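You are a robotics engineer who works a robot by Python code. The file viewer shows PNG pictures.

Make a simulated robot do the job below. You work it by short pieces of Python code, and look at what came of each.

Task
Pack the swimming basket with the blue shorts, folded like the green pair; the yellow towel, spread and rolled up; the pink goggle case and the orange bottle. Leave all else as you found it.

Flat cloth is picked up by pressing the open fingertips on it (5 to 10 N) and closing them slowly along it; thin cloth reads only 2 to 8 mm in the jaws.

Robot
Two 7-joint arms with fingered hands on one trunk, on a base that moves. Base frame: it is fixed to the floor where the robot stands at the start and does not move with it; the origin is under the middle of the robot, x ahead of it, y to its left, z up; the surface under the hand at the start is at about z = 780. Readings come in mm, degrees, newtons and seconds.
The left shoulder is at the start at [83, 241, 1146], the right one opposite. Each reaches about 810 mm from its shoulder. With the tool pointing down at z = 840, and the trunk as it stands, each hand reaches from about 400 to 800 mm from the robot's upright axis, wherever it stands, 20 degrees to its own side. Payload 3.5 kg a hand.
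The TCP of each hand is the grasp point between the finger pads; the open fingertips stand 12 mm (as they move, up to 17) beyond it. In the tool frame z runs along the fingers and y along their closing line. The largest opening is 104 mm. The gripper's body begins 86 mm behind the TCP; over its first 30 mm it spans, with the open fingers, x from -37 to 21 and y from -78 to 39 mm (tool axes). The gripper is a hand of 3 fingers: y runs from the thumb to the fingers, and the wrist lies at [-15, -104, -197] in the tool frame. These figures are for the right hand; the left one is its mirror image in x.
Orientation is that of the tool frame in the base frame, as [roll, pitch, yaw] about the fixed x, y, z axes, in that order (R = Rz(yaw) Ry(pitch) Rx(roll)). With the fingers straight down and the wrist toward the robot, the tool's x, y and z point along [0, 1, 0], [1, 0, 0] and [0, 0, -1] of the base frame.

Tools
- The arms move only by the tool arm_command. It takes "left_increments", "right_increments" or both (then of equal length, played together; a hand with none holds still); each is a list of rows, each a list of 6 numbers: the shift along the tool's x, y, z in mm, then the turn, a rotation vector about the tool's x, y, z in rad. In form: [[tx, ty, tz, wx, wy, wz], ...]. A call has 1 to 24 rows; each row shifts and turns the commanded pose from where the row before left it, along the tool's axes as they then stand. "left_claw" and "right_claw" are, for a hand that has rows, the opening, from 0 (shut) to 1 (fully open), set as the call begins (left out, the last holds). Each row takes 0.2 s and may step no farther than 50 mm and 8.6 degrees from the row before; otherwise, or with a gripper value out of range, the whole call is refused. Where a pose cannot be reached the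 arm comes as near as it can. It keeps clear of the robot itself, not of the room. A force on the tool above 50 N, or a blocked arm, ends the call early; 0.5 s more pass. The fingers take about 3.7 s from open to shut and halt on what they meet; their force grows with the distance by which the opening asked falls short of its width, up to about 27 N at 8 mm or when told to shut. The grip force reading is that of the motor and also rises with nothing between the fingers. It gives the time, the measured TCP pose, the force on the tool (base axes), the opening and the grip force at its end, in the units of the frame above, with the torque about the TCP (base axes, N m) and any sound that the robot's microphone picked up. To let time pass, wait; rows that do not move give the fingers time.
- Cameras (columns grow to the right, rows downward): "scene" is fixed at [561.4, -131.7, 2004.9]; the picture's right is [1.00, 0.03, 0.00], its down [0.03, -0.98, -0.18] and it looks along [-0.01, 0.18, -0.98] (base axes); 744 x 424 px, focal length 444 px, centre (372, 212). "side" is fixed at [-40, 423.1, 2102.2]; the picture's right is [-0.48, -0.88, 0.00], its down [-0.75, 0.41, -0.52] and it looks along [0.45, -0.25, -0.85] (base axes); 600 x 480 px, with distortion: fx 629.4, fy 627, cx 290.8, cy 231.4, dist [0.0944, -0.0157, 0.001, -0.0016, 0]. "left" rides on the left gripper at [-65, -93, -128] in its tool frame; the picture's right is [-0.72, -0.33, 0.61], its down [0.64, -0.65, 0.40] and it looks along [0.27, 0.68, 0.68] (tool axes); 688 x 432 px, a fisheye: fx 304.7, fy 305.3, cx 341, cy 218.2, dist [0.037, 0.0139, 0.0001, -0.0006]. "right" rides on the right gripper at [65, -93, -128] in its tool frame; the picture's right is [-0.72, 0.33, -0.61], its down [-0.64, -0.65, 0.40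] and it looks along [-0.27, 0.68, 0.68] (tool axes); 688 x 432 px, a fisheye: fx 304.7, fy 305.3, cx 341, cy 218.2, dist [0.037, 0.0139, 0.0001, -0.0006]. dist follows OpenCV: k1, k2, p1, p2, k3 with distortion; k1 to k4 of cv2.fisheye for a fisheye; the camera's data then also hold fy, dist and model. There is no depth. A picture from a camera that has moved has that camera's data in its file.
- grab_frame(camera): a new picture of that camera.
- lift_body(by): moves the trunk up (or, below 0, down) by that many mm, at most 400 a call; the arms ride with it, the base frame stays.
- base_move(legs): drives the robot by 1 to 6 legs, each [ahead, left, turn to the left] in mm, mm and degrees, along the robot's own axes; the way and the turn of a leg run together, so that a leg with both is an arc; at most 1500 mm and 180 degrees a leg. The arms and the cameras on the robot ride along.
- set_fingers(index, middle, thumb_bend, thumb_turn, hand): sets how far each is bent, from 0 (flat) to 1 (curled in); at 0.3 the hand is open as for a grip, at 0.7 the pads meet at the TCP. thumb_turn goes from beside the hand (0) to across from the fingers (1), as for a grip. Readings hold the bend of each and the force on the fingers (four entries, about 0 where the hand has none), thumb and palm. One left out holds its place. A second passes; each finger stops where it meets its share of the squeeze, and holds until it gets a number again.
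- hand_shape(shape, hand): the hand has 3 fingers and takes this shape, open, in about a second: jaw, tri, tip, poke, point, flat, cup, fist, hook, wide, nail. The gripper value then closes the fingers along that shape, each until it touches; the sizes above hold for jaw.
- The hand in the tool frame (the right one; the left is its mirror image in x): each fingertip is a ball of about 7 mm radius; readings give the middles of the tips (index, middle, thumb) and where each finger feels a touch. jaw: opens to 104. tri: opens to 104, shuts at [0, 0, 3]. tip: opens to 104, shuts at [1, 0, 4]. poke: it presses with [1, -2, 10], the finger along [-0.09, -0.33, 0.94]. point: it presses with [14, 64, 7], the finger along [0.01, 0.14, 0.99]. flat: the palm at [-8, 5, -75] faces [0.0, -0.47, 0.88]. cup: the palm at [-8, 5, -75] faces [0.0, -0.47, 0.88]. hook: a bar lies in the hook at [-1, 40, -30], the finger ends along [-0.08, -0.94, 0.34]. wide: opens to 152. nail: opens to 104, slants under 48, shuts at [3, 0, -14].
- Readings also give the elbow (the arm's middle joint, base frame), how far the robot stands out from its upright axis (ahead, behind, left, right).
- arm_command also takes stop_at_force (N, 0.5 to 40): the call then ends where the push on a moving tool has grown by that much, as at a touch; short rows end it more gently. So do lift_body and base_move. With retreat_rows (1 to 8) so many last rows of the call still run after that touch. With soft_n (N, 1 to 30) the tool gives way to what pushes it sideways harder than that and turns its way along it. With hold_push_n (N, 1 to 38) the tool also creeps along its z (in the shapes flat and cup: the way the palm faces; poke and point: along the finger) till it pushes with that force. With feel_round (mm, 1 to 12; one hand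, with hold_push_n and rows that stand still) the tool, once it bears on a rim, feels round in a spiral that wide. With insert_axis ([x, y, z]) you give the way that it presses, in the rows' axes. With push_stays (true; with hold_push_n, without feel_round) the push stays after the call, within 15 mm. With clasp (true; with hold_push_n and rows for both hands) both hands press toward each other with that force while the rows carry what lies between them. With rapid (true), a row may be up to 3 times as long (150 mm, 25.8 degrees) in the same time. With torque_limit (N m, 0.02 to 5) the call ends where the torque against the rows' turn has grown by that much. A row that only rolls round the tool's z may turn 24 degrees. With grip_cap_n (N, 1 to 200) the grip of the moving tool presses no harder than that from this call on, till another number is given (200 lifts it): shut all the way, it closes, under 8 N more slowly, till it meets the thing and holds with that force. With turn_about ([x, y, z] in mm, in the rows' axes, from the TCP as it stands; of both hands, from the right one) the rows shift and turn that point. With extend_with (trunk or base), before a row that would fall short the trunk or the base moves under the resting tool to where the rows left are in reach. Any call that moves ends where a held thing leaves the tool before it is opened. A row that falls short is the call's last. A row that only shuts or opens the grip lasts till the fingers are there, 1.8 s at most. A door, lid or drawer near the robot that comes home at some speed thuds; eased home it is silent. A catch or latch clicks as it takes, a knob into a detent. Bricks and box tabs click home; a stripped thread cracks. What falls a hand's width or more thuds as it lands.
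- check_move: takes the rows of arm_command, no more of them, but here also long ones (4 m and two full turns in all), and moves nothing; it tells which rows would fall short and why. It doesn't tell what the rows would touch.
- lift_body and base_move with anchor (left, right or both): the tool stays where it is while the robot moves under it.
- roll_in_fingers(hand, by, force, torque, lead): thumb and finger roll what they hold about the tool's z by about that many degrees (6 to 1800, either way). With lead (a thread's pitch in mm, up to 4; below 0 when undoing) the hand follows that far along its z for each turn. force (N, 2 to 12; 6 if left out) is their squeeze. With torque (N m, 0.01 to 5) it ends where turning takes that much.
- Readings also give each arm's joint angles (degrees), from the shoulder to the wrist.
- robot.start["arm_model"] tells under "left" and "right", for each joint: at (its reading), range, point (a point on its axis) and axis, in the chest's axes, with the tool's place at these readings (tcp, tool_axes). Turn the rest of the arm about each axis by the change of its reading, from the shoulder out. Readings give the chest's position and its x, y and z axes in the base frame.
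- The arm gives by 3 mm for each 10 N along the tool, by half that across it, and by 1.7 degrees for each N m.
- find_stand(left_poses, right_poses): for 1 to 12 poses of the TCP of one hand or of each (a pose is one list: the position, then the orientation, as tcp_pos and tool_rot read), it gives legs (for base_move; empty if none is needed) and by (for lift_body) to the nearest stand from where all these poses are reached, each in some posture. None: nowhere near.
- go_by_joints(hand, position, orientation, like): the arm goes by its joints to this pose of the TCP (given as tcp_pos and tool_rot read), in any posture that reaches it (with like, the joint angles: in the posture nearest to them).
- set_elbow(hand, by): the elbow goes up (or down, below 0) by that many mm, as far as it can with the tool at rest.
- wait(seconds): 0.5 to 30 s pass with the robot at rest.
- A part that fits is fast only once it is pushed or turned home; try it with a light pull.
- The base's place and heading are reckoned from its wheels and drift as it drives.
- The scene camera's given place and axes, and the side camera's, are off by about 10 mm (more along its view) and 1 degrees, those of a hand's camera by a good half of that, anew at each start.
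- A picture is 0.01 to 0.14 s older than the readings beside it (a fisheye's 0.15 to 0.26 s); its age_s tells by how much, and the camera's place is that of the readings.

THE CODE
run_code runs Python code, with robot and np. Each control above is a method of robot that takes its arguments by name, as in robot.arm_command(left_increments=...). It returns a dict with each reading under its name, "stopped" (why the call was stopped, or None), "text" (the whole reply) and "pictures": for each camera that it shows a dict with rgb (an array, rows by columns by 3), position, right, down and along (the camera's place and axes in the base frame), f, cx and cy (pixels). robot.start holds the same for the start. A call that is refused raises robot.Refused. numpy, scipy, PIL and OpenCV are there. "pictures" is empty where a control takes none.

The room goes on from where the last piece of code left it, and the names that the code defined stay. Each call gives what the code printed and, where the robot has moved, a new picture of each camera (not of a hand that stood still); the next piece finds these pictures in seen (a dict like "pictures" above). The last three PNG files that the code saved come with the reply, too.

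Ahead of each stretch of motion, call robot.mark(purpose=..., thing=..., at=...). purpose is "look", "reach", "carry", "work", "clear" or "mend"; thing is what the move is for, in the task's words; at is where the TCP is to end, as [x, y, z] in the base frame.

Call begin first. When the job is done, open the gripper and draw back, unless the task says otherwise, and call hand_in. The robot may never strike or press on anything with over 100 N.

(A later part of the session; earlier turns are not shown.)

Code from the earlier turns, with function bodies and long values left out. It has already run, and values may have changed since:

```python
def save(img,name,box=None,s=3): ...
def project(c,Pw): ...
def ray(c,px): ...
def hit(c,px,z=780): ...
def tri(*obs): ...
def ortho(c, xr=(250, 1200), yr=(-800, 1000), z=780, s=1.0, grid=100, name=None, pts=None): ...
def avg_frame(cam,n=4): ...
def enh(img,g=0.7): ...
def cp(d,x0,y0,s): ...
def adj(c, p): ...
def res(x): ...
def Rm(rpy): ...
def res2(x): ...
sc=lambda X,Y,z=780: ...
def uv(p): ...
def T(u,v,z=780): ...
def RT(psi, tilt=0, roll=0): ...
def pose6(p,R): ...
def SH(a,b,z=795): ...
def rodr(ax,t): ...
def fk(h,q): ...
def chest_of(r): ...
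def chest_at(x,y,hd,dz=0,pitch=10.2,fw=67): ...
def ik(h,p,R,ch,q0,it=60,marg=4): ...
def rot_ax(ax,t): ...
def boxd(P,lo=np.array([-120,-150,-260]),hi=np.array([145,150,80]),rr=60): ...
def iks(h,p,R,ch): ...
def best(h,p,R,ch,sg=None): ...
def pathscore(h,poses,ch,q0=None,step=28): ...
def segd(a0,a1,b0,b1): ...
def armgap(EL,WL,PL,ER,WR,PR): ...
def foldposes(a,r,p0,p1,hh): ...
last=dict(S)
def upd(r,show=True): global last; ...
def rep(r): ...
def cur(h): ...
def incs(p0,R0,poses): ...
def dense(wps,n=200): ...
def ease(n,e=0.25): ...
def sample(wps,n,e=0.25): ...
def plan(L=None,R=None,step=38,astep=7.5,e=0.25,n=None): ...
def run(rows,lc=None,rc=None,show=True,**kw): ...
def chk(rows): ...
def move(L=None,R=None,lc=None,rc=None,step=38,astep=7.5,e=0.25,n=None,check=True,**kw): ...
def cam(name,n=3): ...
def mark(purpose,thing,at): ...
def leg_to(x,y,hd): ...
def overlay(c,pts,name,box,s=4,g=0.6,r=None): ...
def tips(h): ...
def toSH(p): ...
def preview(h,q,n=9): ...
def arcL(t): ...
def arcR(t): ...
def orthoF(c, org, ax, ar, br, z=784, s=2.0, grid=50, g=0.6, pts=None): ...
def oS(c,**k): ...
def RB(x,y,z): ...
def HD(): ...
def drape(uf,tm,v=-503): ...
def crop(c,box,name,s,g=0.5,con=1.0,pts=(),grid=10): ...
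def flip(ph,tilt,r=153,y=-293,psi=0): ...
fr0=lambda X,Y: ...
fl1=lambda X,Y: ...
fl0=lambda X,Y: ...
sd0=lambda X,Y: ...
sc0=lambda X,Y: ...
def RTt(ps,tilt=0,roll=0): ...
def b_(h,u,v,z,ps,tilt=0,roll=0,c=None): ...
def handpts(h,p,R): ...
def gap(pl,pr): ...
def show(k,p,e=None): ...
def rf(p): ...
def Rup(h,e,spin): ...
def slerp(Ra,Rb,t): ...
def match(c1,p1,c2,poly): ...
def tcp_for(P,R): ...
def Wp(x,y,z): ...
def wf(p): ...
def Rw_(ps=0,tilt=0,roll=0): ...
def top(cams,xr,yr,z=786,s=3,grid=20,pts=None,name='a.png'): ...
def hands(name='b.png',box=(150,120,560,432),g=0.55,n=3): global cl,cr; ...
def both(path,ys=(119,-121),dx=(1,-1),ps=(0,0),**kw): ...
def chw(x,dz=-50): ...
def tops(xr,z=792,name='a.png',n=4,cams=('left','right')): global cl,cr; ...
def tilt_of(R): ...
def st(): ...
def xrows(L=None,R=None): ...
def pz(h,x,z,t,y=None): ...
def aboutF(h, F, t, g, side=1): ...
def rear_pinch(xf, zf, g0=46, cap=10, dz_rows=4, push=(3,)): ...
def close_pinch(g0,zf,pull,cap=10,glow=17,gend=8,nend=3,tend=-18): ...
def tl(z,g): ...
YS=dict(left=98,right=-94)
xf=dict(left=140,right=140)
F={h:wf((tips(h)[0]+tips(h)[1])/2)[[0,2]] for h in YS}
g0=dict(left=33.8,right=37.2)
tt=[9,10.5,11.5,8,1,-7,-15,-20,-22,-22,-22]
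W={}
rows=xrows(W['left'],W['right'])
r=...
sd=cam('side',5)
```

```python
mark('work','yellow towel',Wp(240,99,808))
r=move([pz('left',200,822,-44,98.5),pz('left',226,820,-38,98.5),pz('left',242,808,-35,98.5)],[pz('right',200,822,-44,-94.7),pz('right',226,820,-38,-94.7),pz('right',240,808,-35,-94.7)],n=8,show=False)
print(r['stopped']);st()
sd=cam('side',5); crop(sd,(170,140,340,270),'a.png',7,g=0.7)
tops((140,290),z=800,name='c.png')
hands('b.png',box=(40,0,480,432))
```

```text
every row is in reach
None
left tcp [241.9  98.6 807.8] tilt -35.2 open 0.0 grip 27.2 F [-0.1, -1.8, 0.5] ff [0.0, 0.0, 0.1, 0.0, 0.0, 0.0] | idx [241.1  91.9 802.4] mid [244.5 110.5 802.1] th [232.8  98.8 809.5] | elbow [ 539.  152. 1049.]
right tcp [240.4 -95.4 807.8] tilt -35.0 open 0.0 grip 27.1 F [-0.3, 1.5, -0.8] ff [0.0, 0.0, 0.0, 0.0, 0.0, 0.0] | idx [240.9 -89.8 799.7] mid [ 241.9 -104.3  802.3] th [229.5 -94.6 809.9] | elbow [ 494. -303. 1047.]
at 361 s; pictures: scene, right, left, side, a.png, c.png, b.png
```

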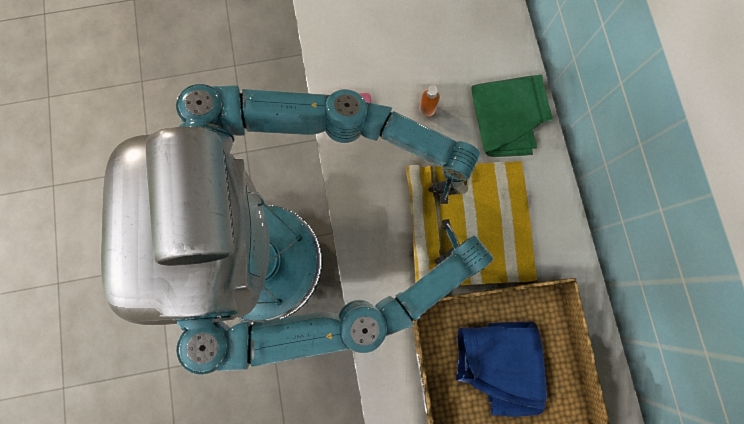

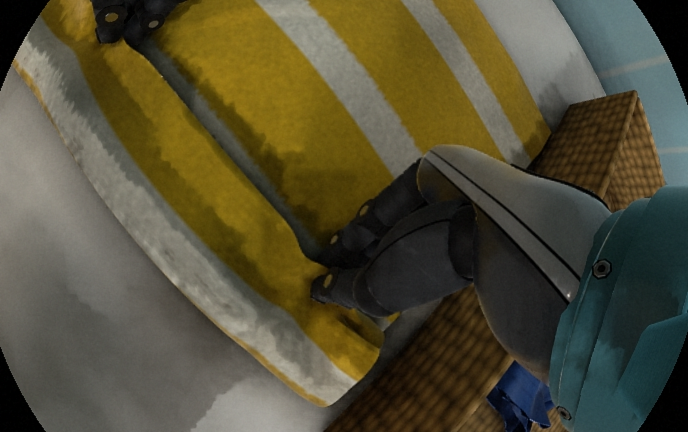

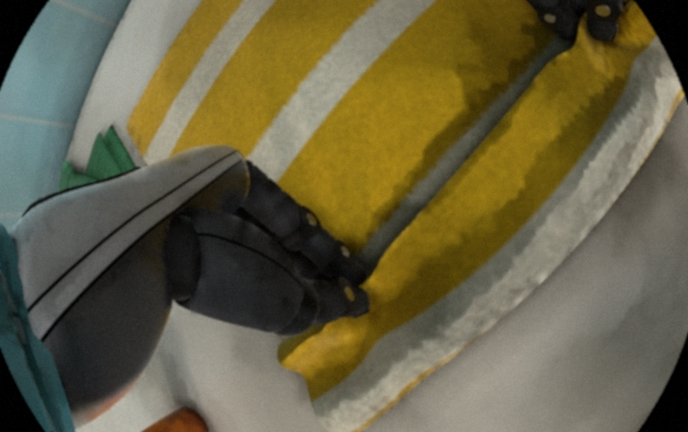

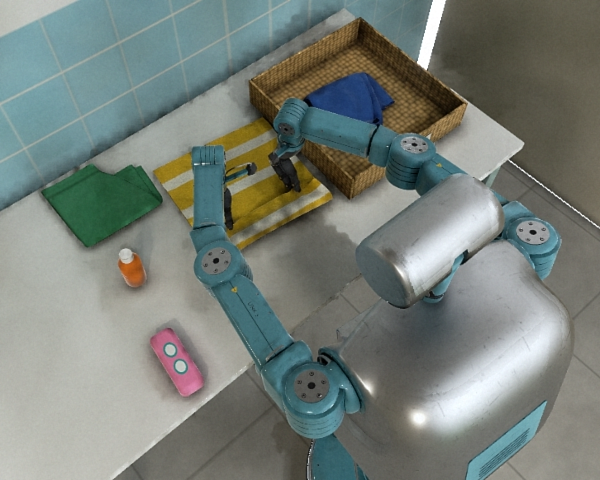

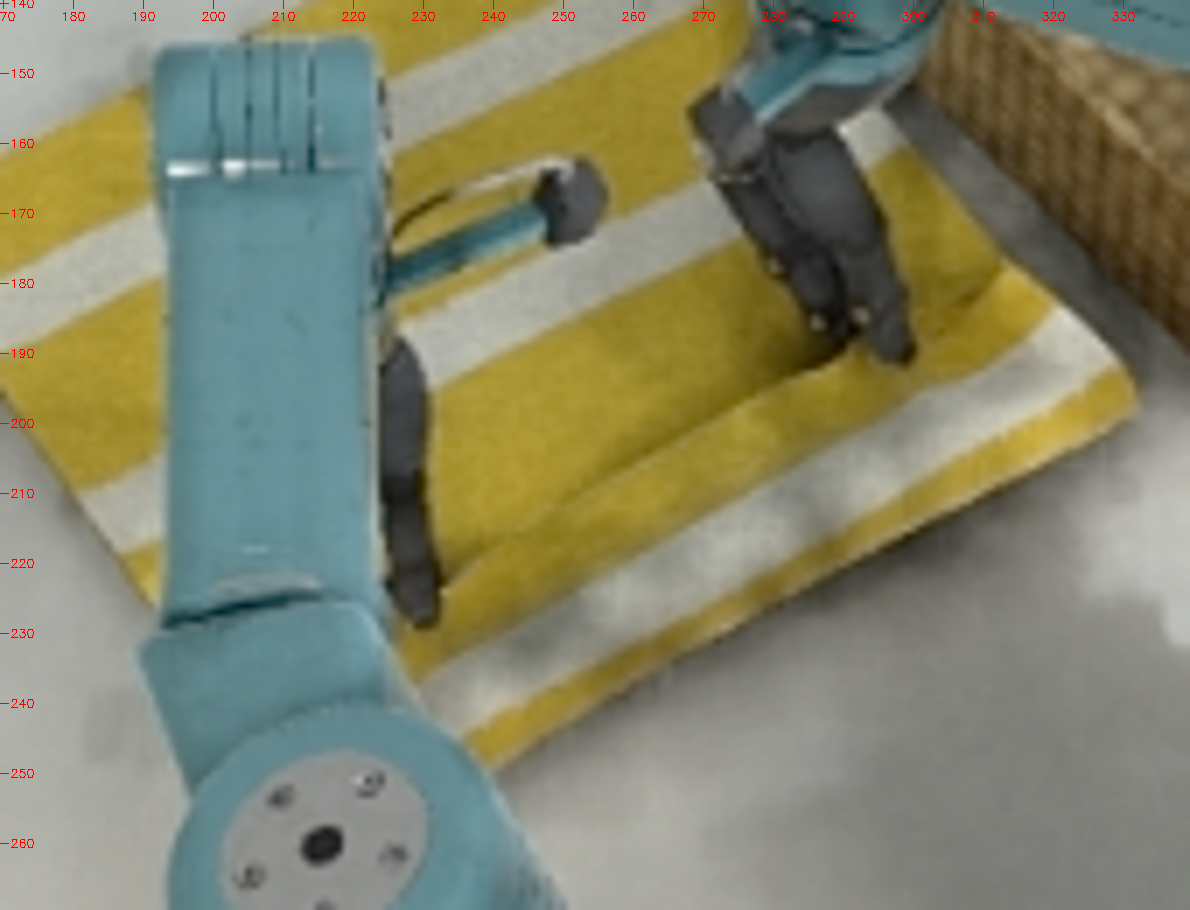

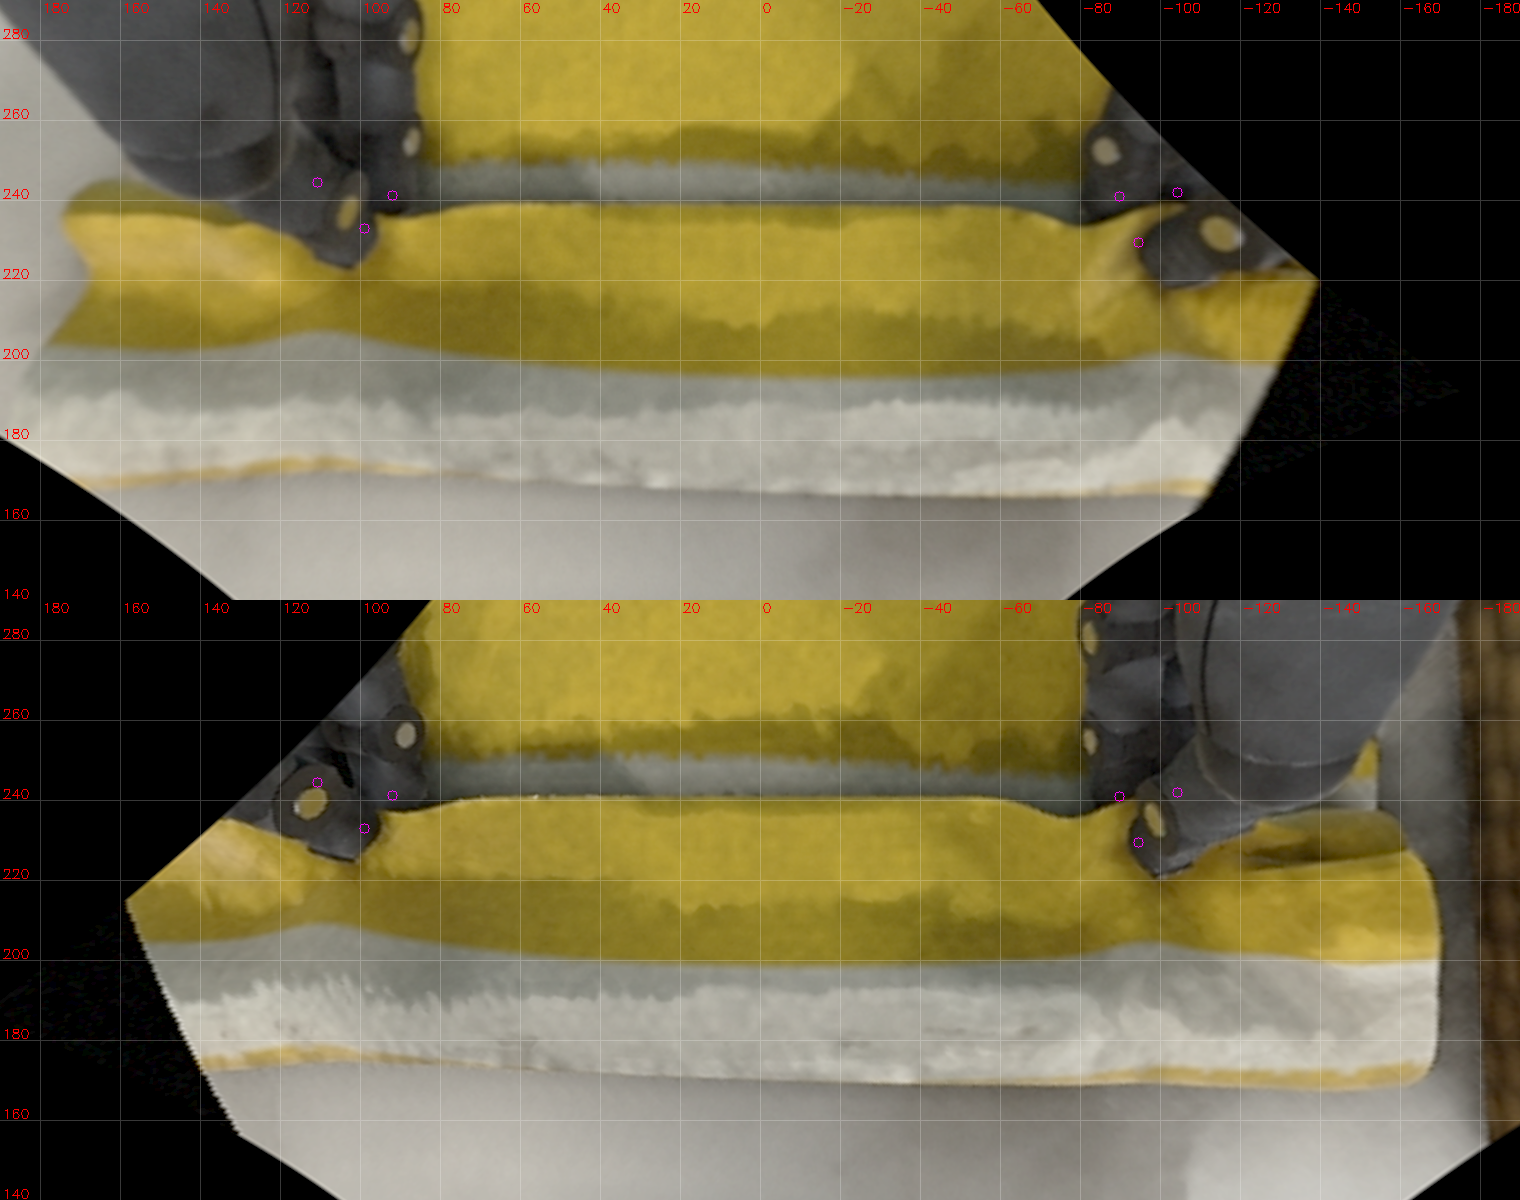

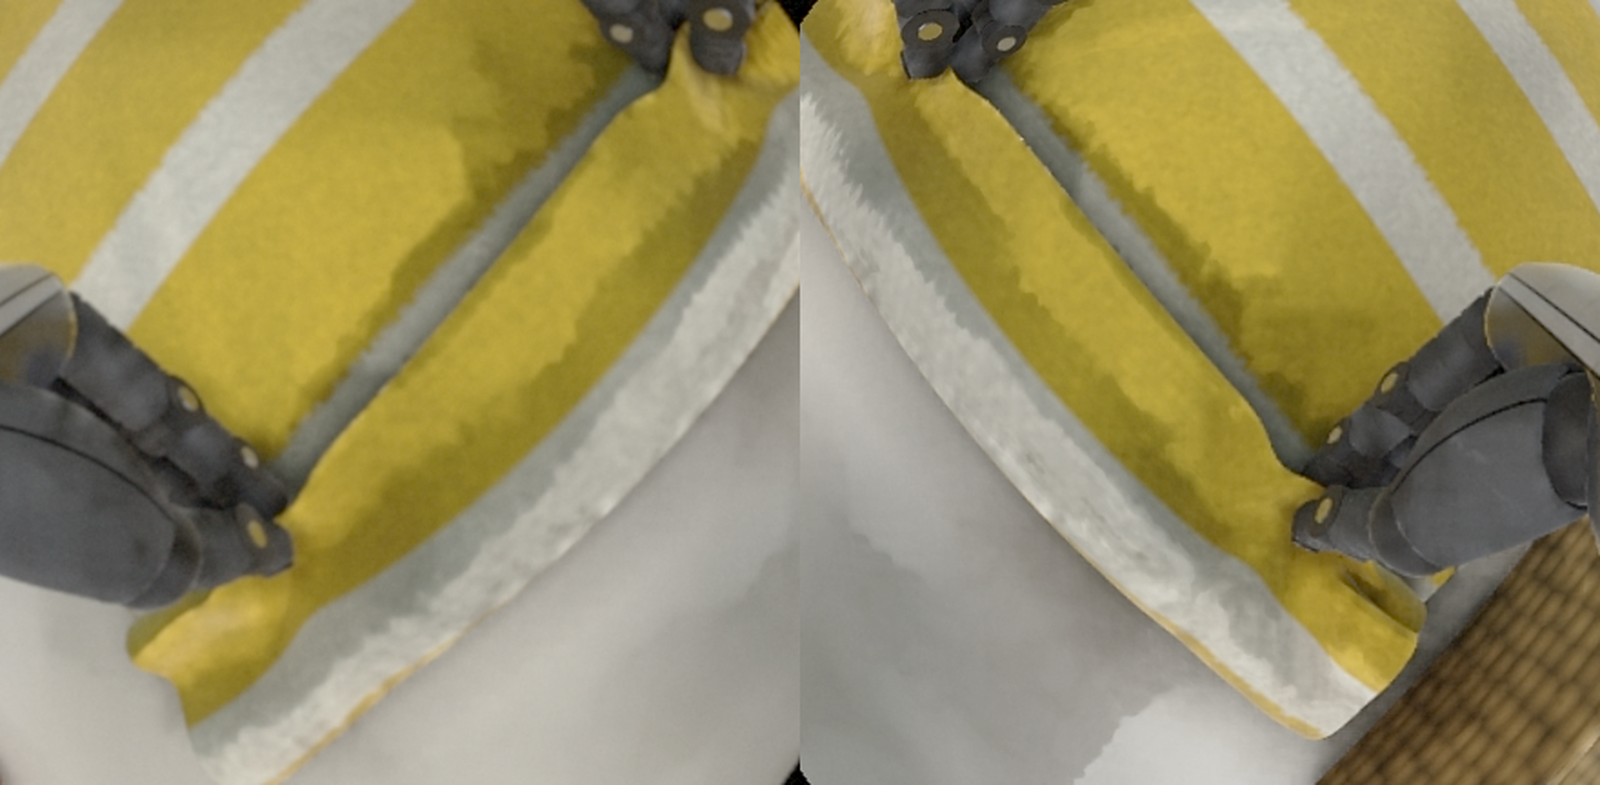

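```python
mark('work','yellow towel',Wp(210,99,805))
r=move([pz('left',226,805,-35,98.8),pz('left',210,805,-35,98.8)],[pz('right',225,806,-35,-95.4),pz('right',209,806,-35,-95.4)],n=7,show=False)
print(r['stopped']);st()
sd=cam('side',5); crop(sd,(170,140,340,270),'a.png',7,g=0.7)
tops((120,270),z=805,name='c.png')
hands('b.png',box=(40,0,480,432))
```

```text
every row is in reach
None
left tcp [210.5  99.2 805.5] tilt -35.1 open 0.0 grip 27.4 F [1.5, -1.9, 1.0] ff [0.1, 0.0, 0.1, 0.0, 0.1, 0.1] | idx [209.7  92.5 800.2] mid [213.1 111.1 799.7] th [201.4  99.5 807.2] | elbow [ 540.  203. 1041.]
right tcp [208.3 -95.  806.6] tilt -35.3 open 0.0 grip 26.9 F [1.4, 2.2, 0.0] ff [0.0, 0.1, 0.0, 0.0, 0.1, 0.0] | idx [208.7 -89.3 798.6] mid [ 209.8 -103.8  801. ] th [197.4 -94.3 808.8] | elbow [ 487. -349. 1039.]
at 363 s; pictures: scene, right, left, side, a.png, c.png, b.png
```

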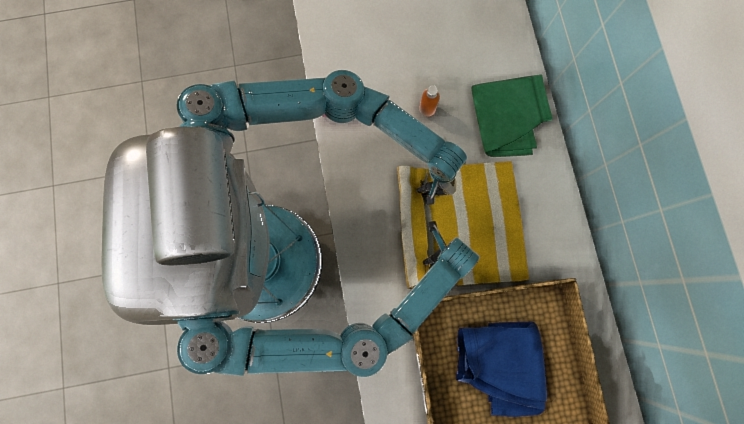

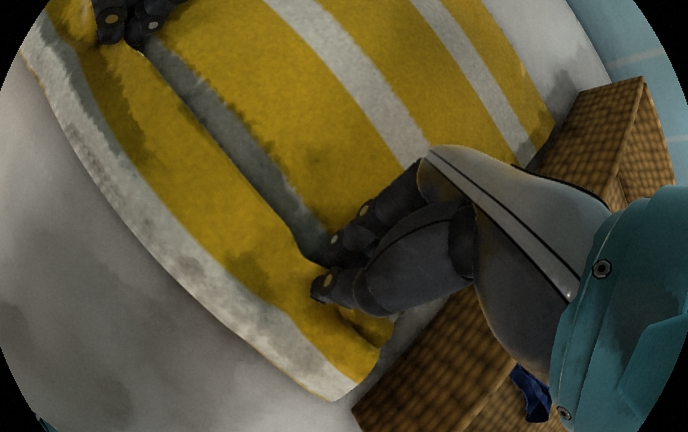

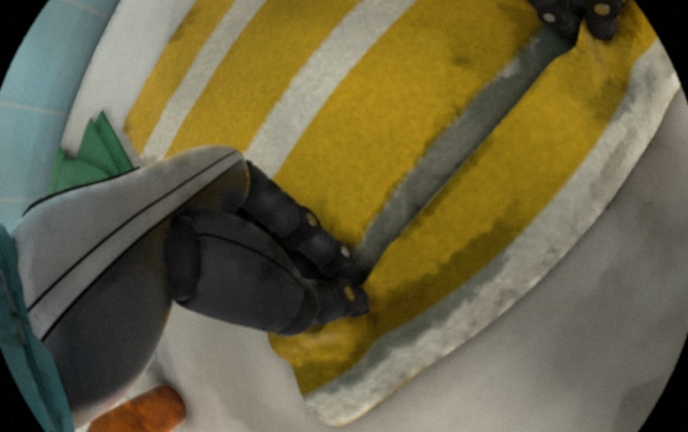

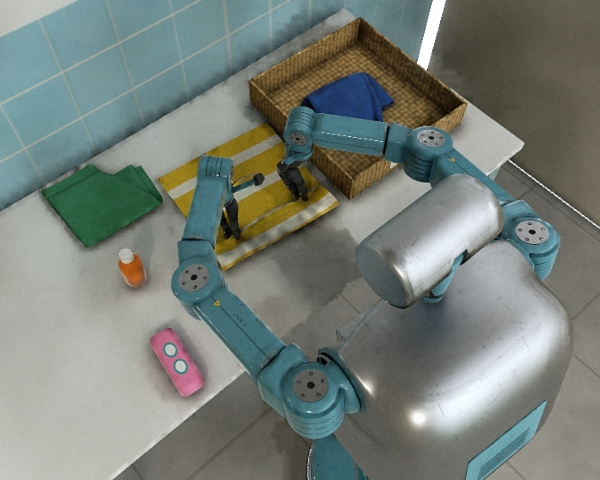

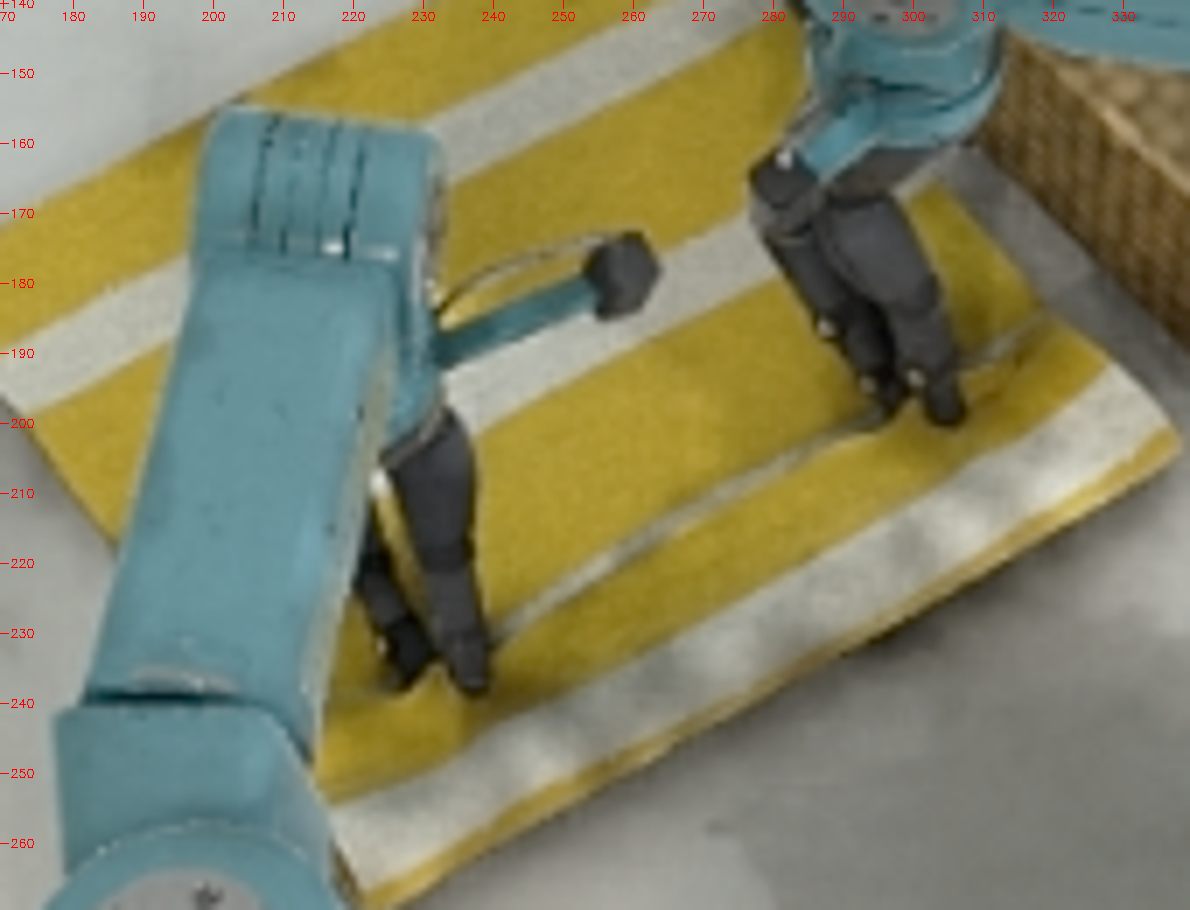

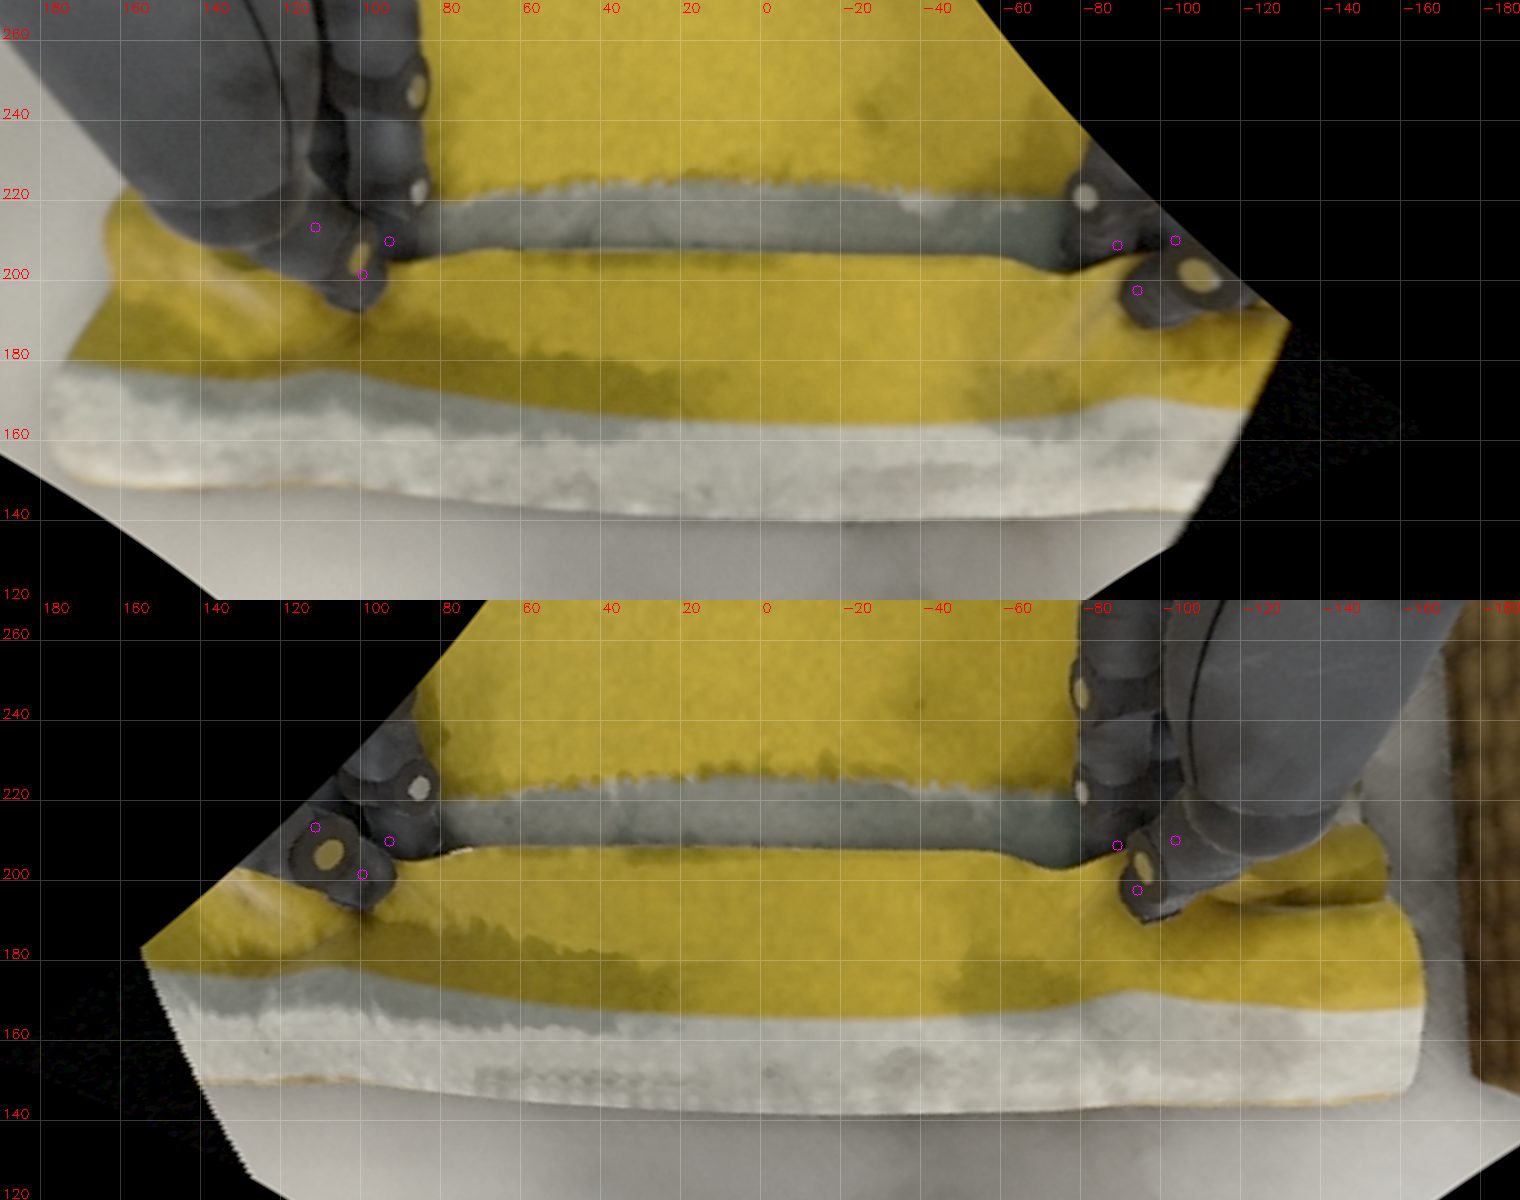

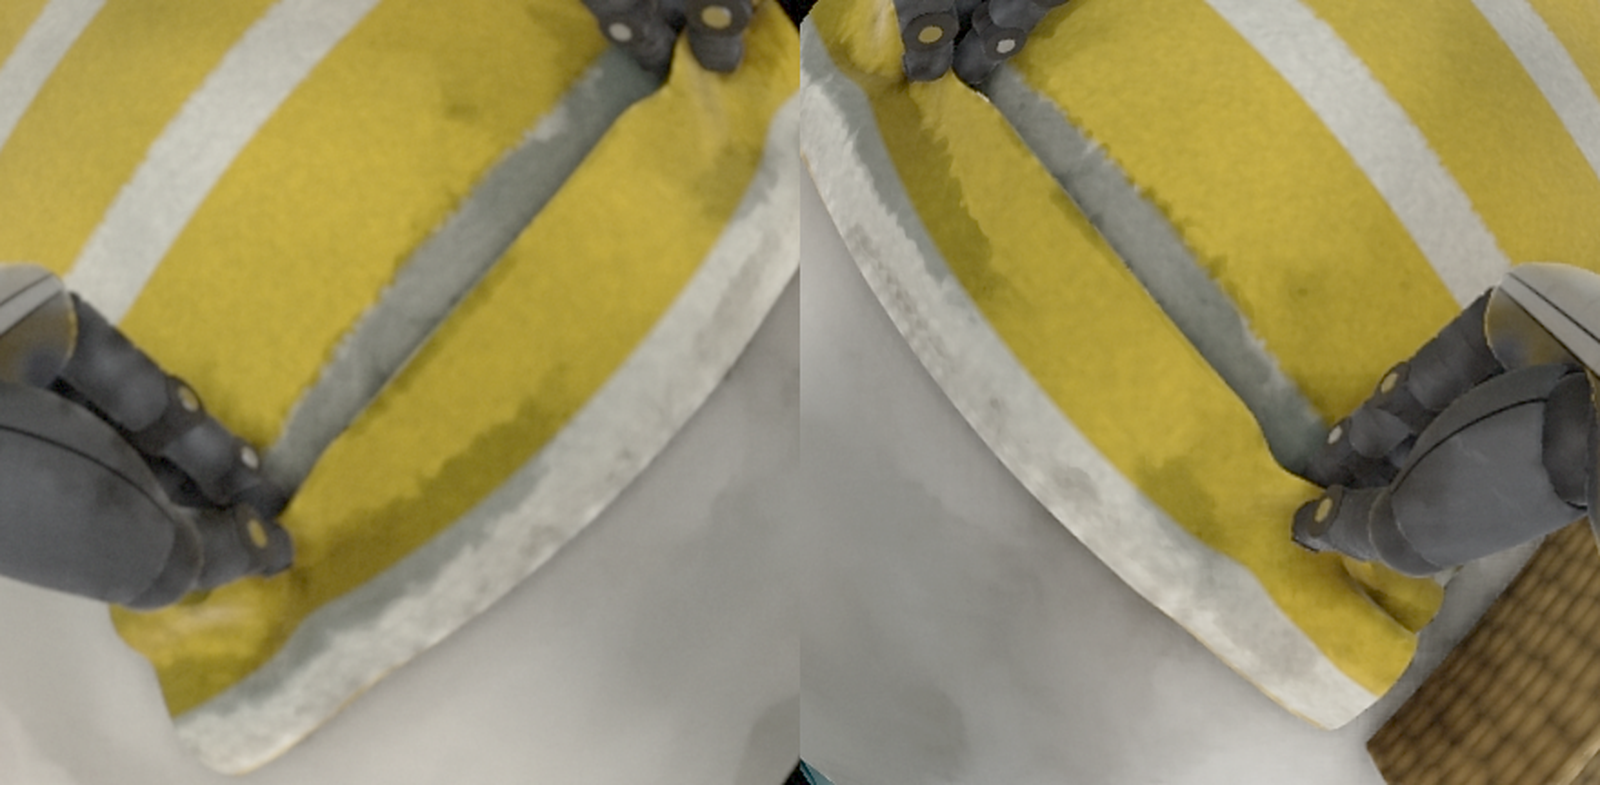

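```python
def regrip(h,xf,zf=801,g=40,zc=846):
    p=wf(cur(h)[0]); t0=tilt_of(cur(h)[1])
    mark('reach','yellow towel',aboutF(h,(xf,zf),tl(zf,g),g)[0])
    kw=lambda w:dict(L=w) if h=='left' else dict(R=w)
    ck=lambda c:dict(lc=c) if h=='left' else dict(rc=c)
    # let go without travelling (the pinch takes a second to open), then up, back and down
    rows=xrows(**kw([pz(h,p[0],p[2]+0.5*i,t0+2*i) for i in range(1,7)]))
    r=run(rows,show=False,**ck(g/104)); 
    print(h,'open',last[h+'_opening'])
    W=[pz(h,p[0]+9,p[2]+16,t0+22),pz(h,p[0]-2,zc,-2),aboutF(h,(xf+4,zc-6),8,g),aboutF(h,(xf,zf),tl(zf,g),g)]
    r=move(n=13,show=False,**kw(W)); print(r['stopped']); st()
regrip('right',174)
tops((100,250),z=805,name='c.png')
hands('b.png',box=(40,0,480,432))
```

```text
right open 39.4
every row is in reach
None
left tcp [209.6  99.6 804.8] tilt -35.1 open 0.0 grip 27.2 F [0.9, -0.2, 1.4] ff [0.0, 0.0, 0.0, 0.0, 0.0, 0.1] | idx [208.8  92.9 799.5] mid [212.2 111.5 799. ] th [200.5  99.9 806.5] | elbow [ 540.  204. 1041.]
right tcp [147.  -94.3 801.6] tilt 11.6 open 39.8 grip 0.0 F [-0.6, -0.3, 3.8] ff [0.1, 0.0, 0.1, 0.1, 0.0, 0.2] | idx [172.8 -85.  802.9] mid [ 175.4 -101.6  803.1] th [120.1 -98.  793.3] | elbow [ 415. -468.  999.]
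at 367 s; pictures: scene, right, side, c.png, b.png
```

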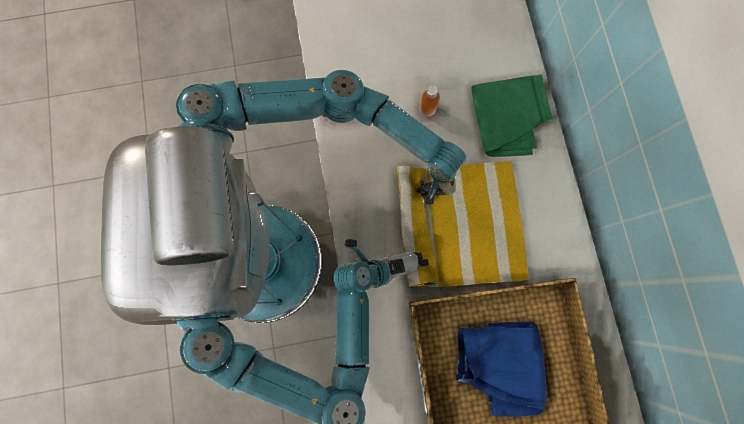

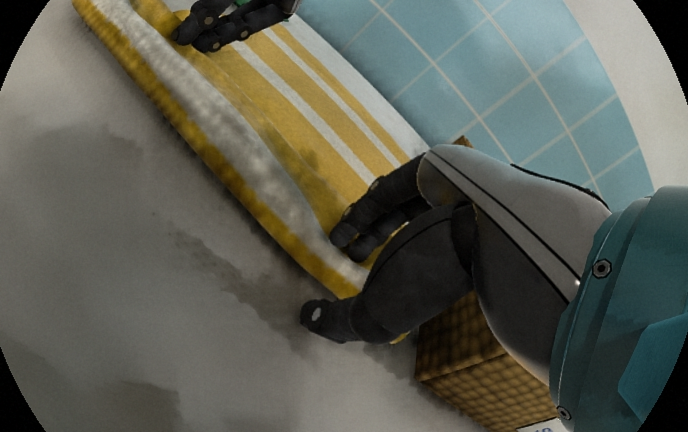

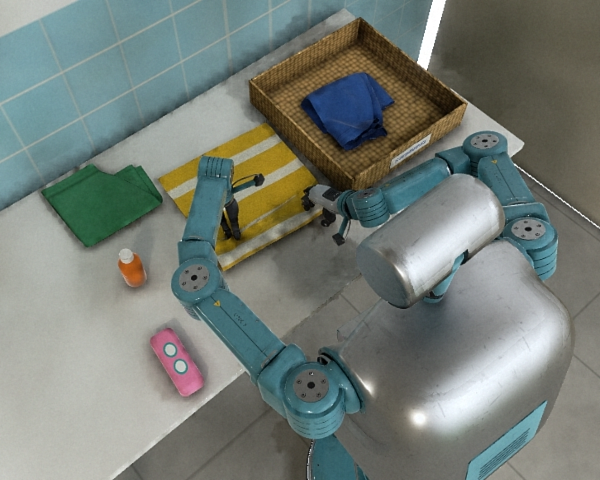

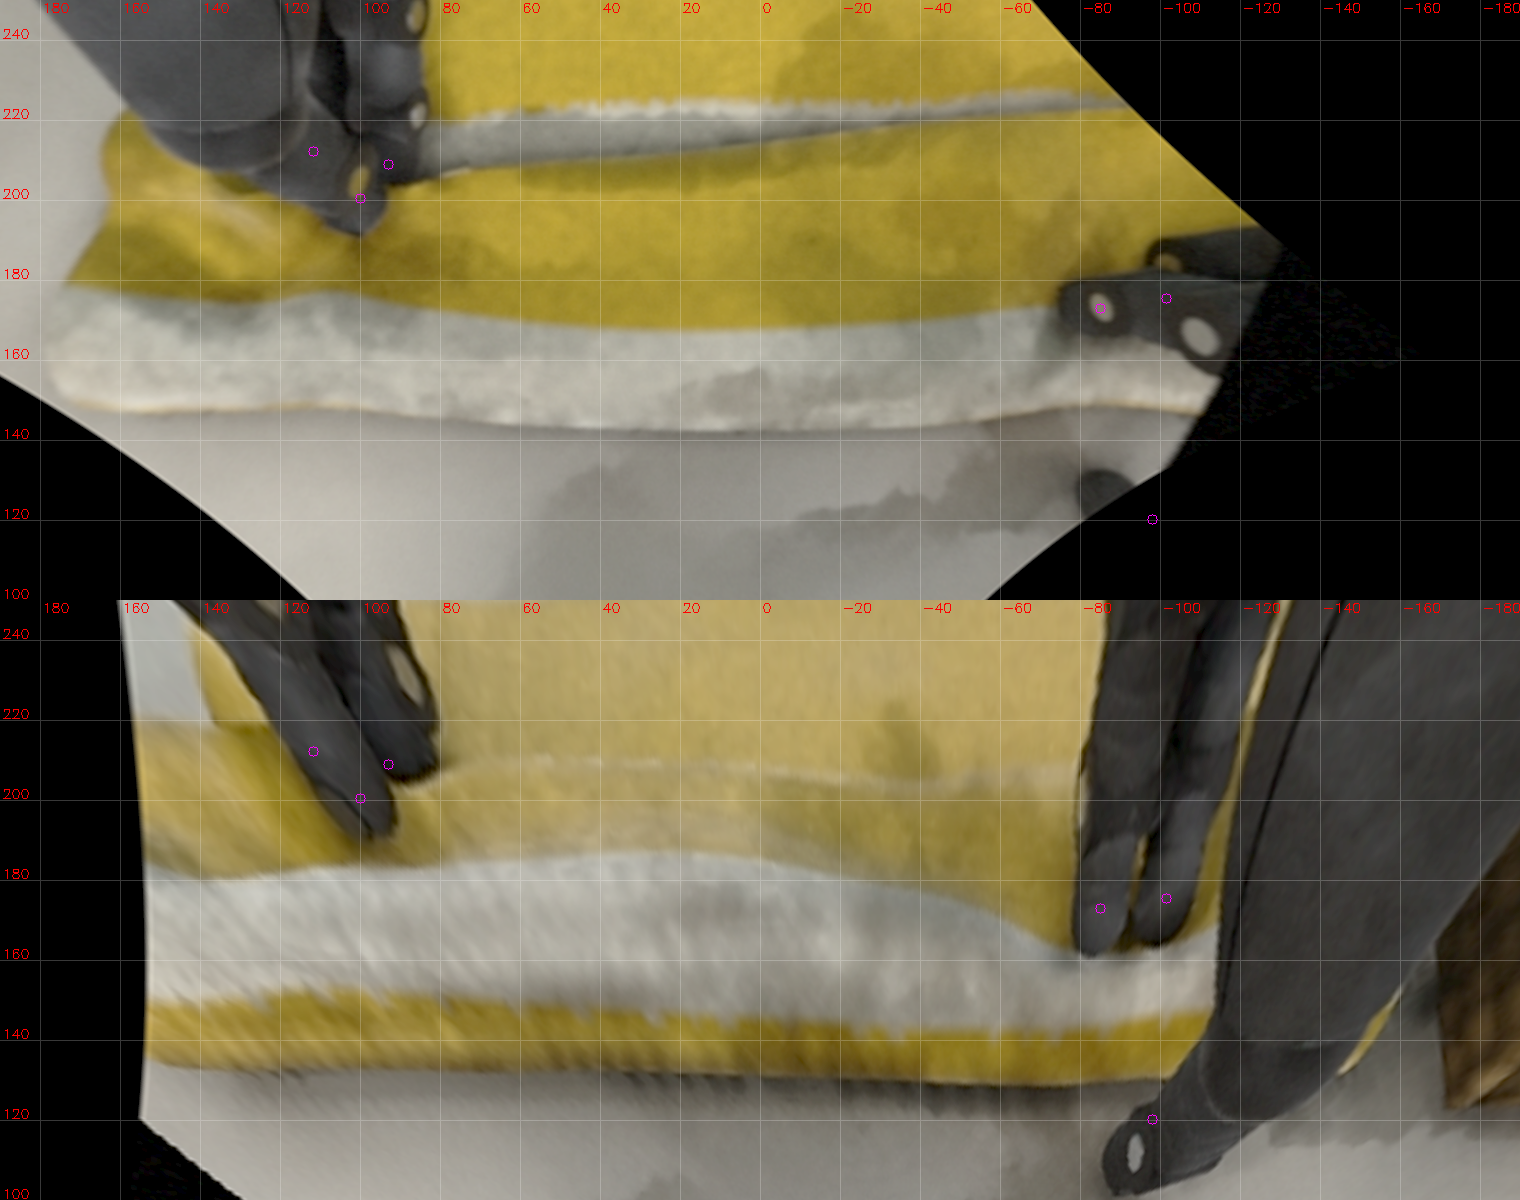

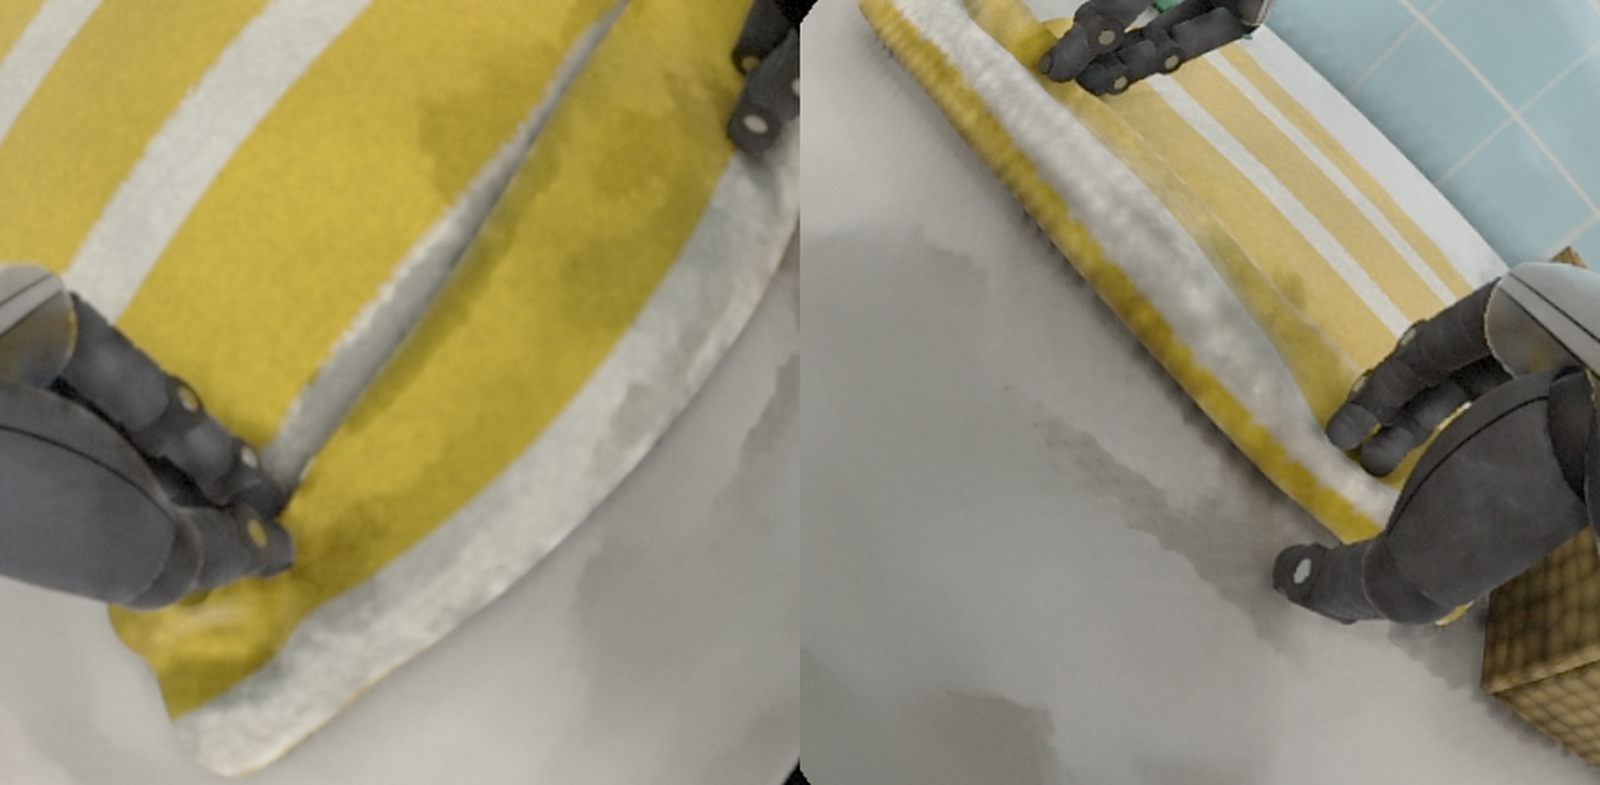

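```python
regrip('left',176,zf=800.5)
cs=cam('scene',5)
top([cs],(100,300),(-200,200),z=800,s=3.5,grid=20,name='a.png',pts=tips('left')+tips('right'))
tops((100,250),z=800,name='c.png')
hands('b.png',box=(40,0,480,432))
```

```text
left open 40.1
every row is in reach
None
left tcp [149.1  98.8 800.2] tilt 11.1 open 40.1 grip 0.0 F [-0.7, 1.0, 2.9] ff [0.0, 0.0, 0.0, 0.1, 0.1, 0.0] | idx [175.3  89.2 801.2] mid [177.3 105.8 801.4] th [121.9 102.9 791.7] | elbow [ 494.  336. 1003.]
right tcp [147.1 -94.2 801.7] tilt 11.6 open 39.6 grip 0.1 F [0.2, 0.1, 3.5] ff [0.0, 0.0, 0.0, 0.0, 0.0, 0.1] | idx [172.9 -84.8 803. ] mid [ 175.5 -101.4  803.2] th [120.2 -97.8 793.4] | elbow [ 416. -468.  998.]
at 372 s; pictures: scene, left, side, a.png, c.png, b.png
```

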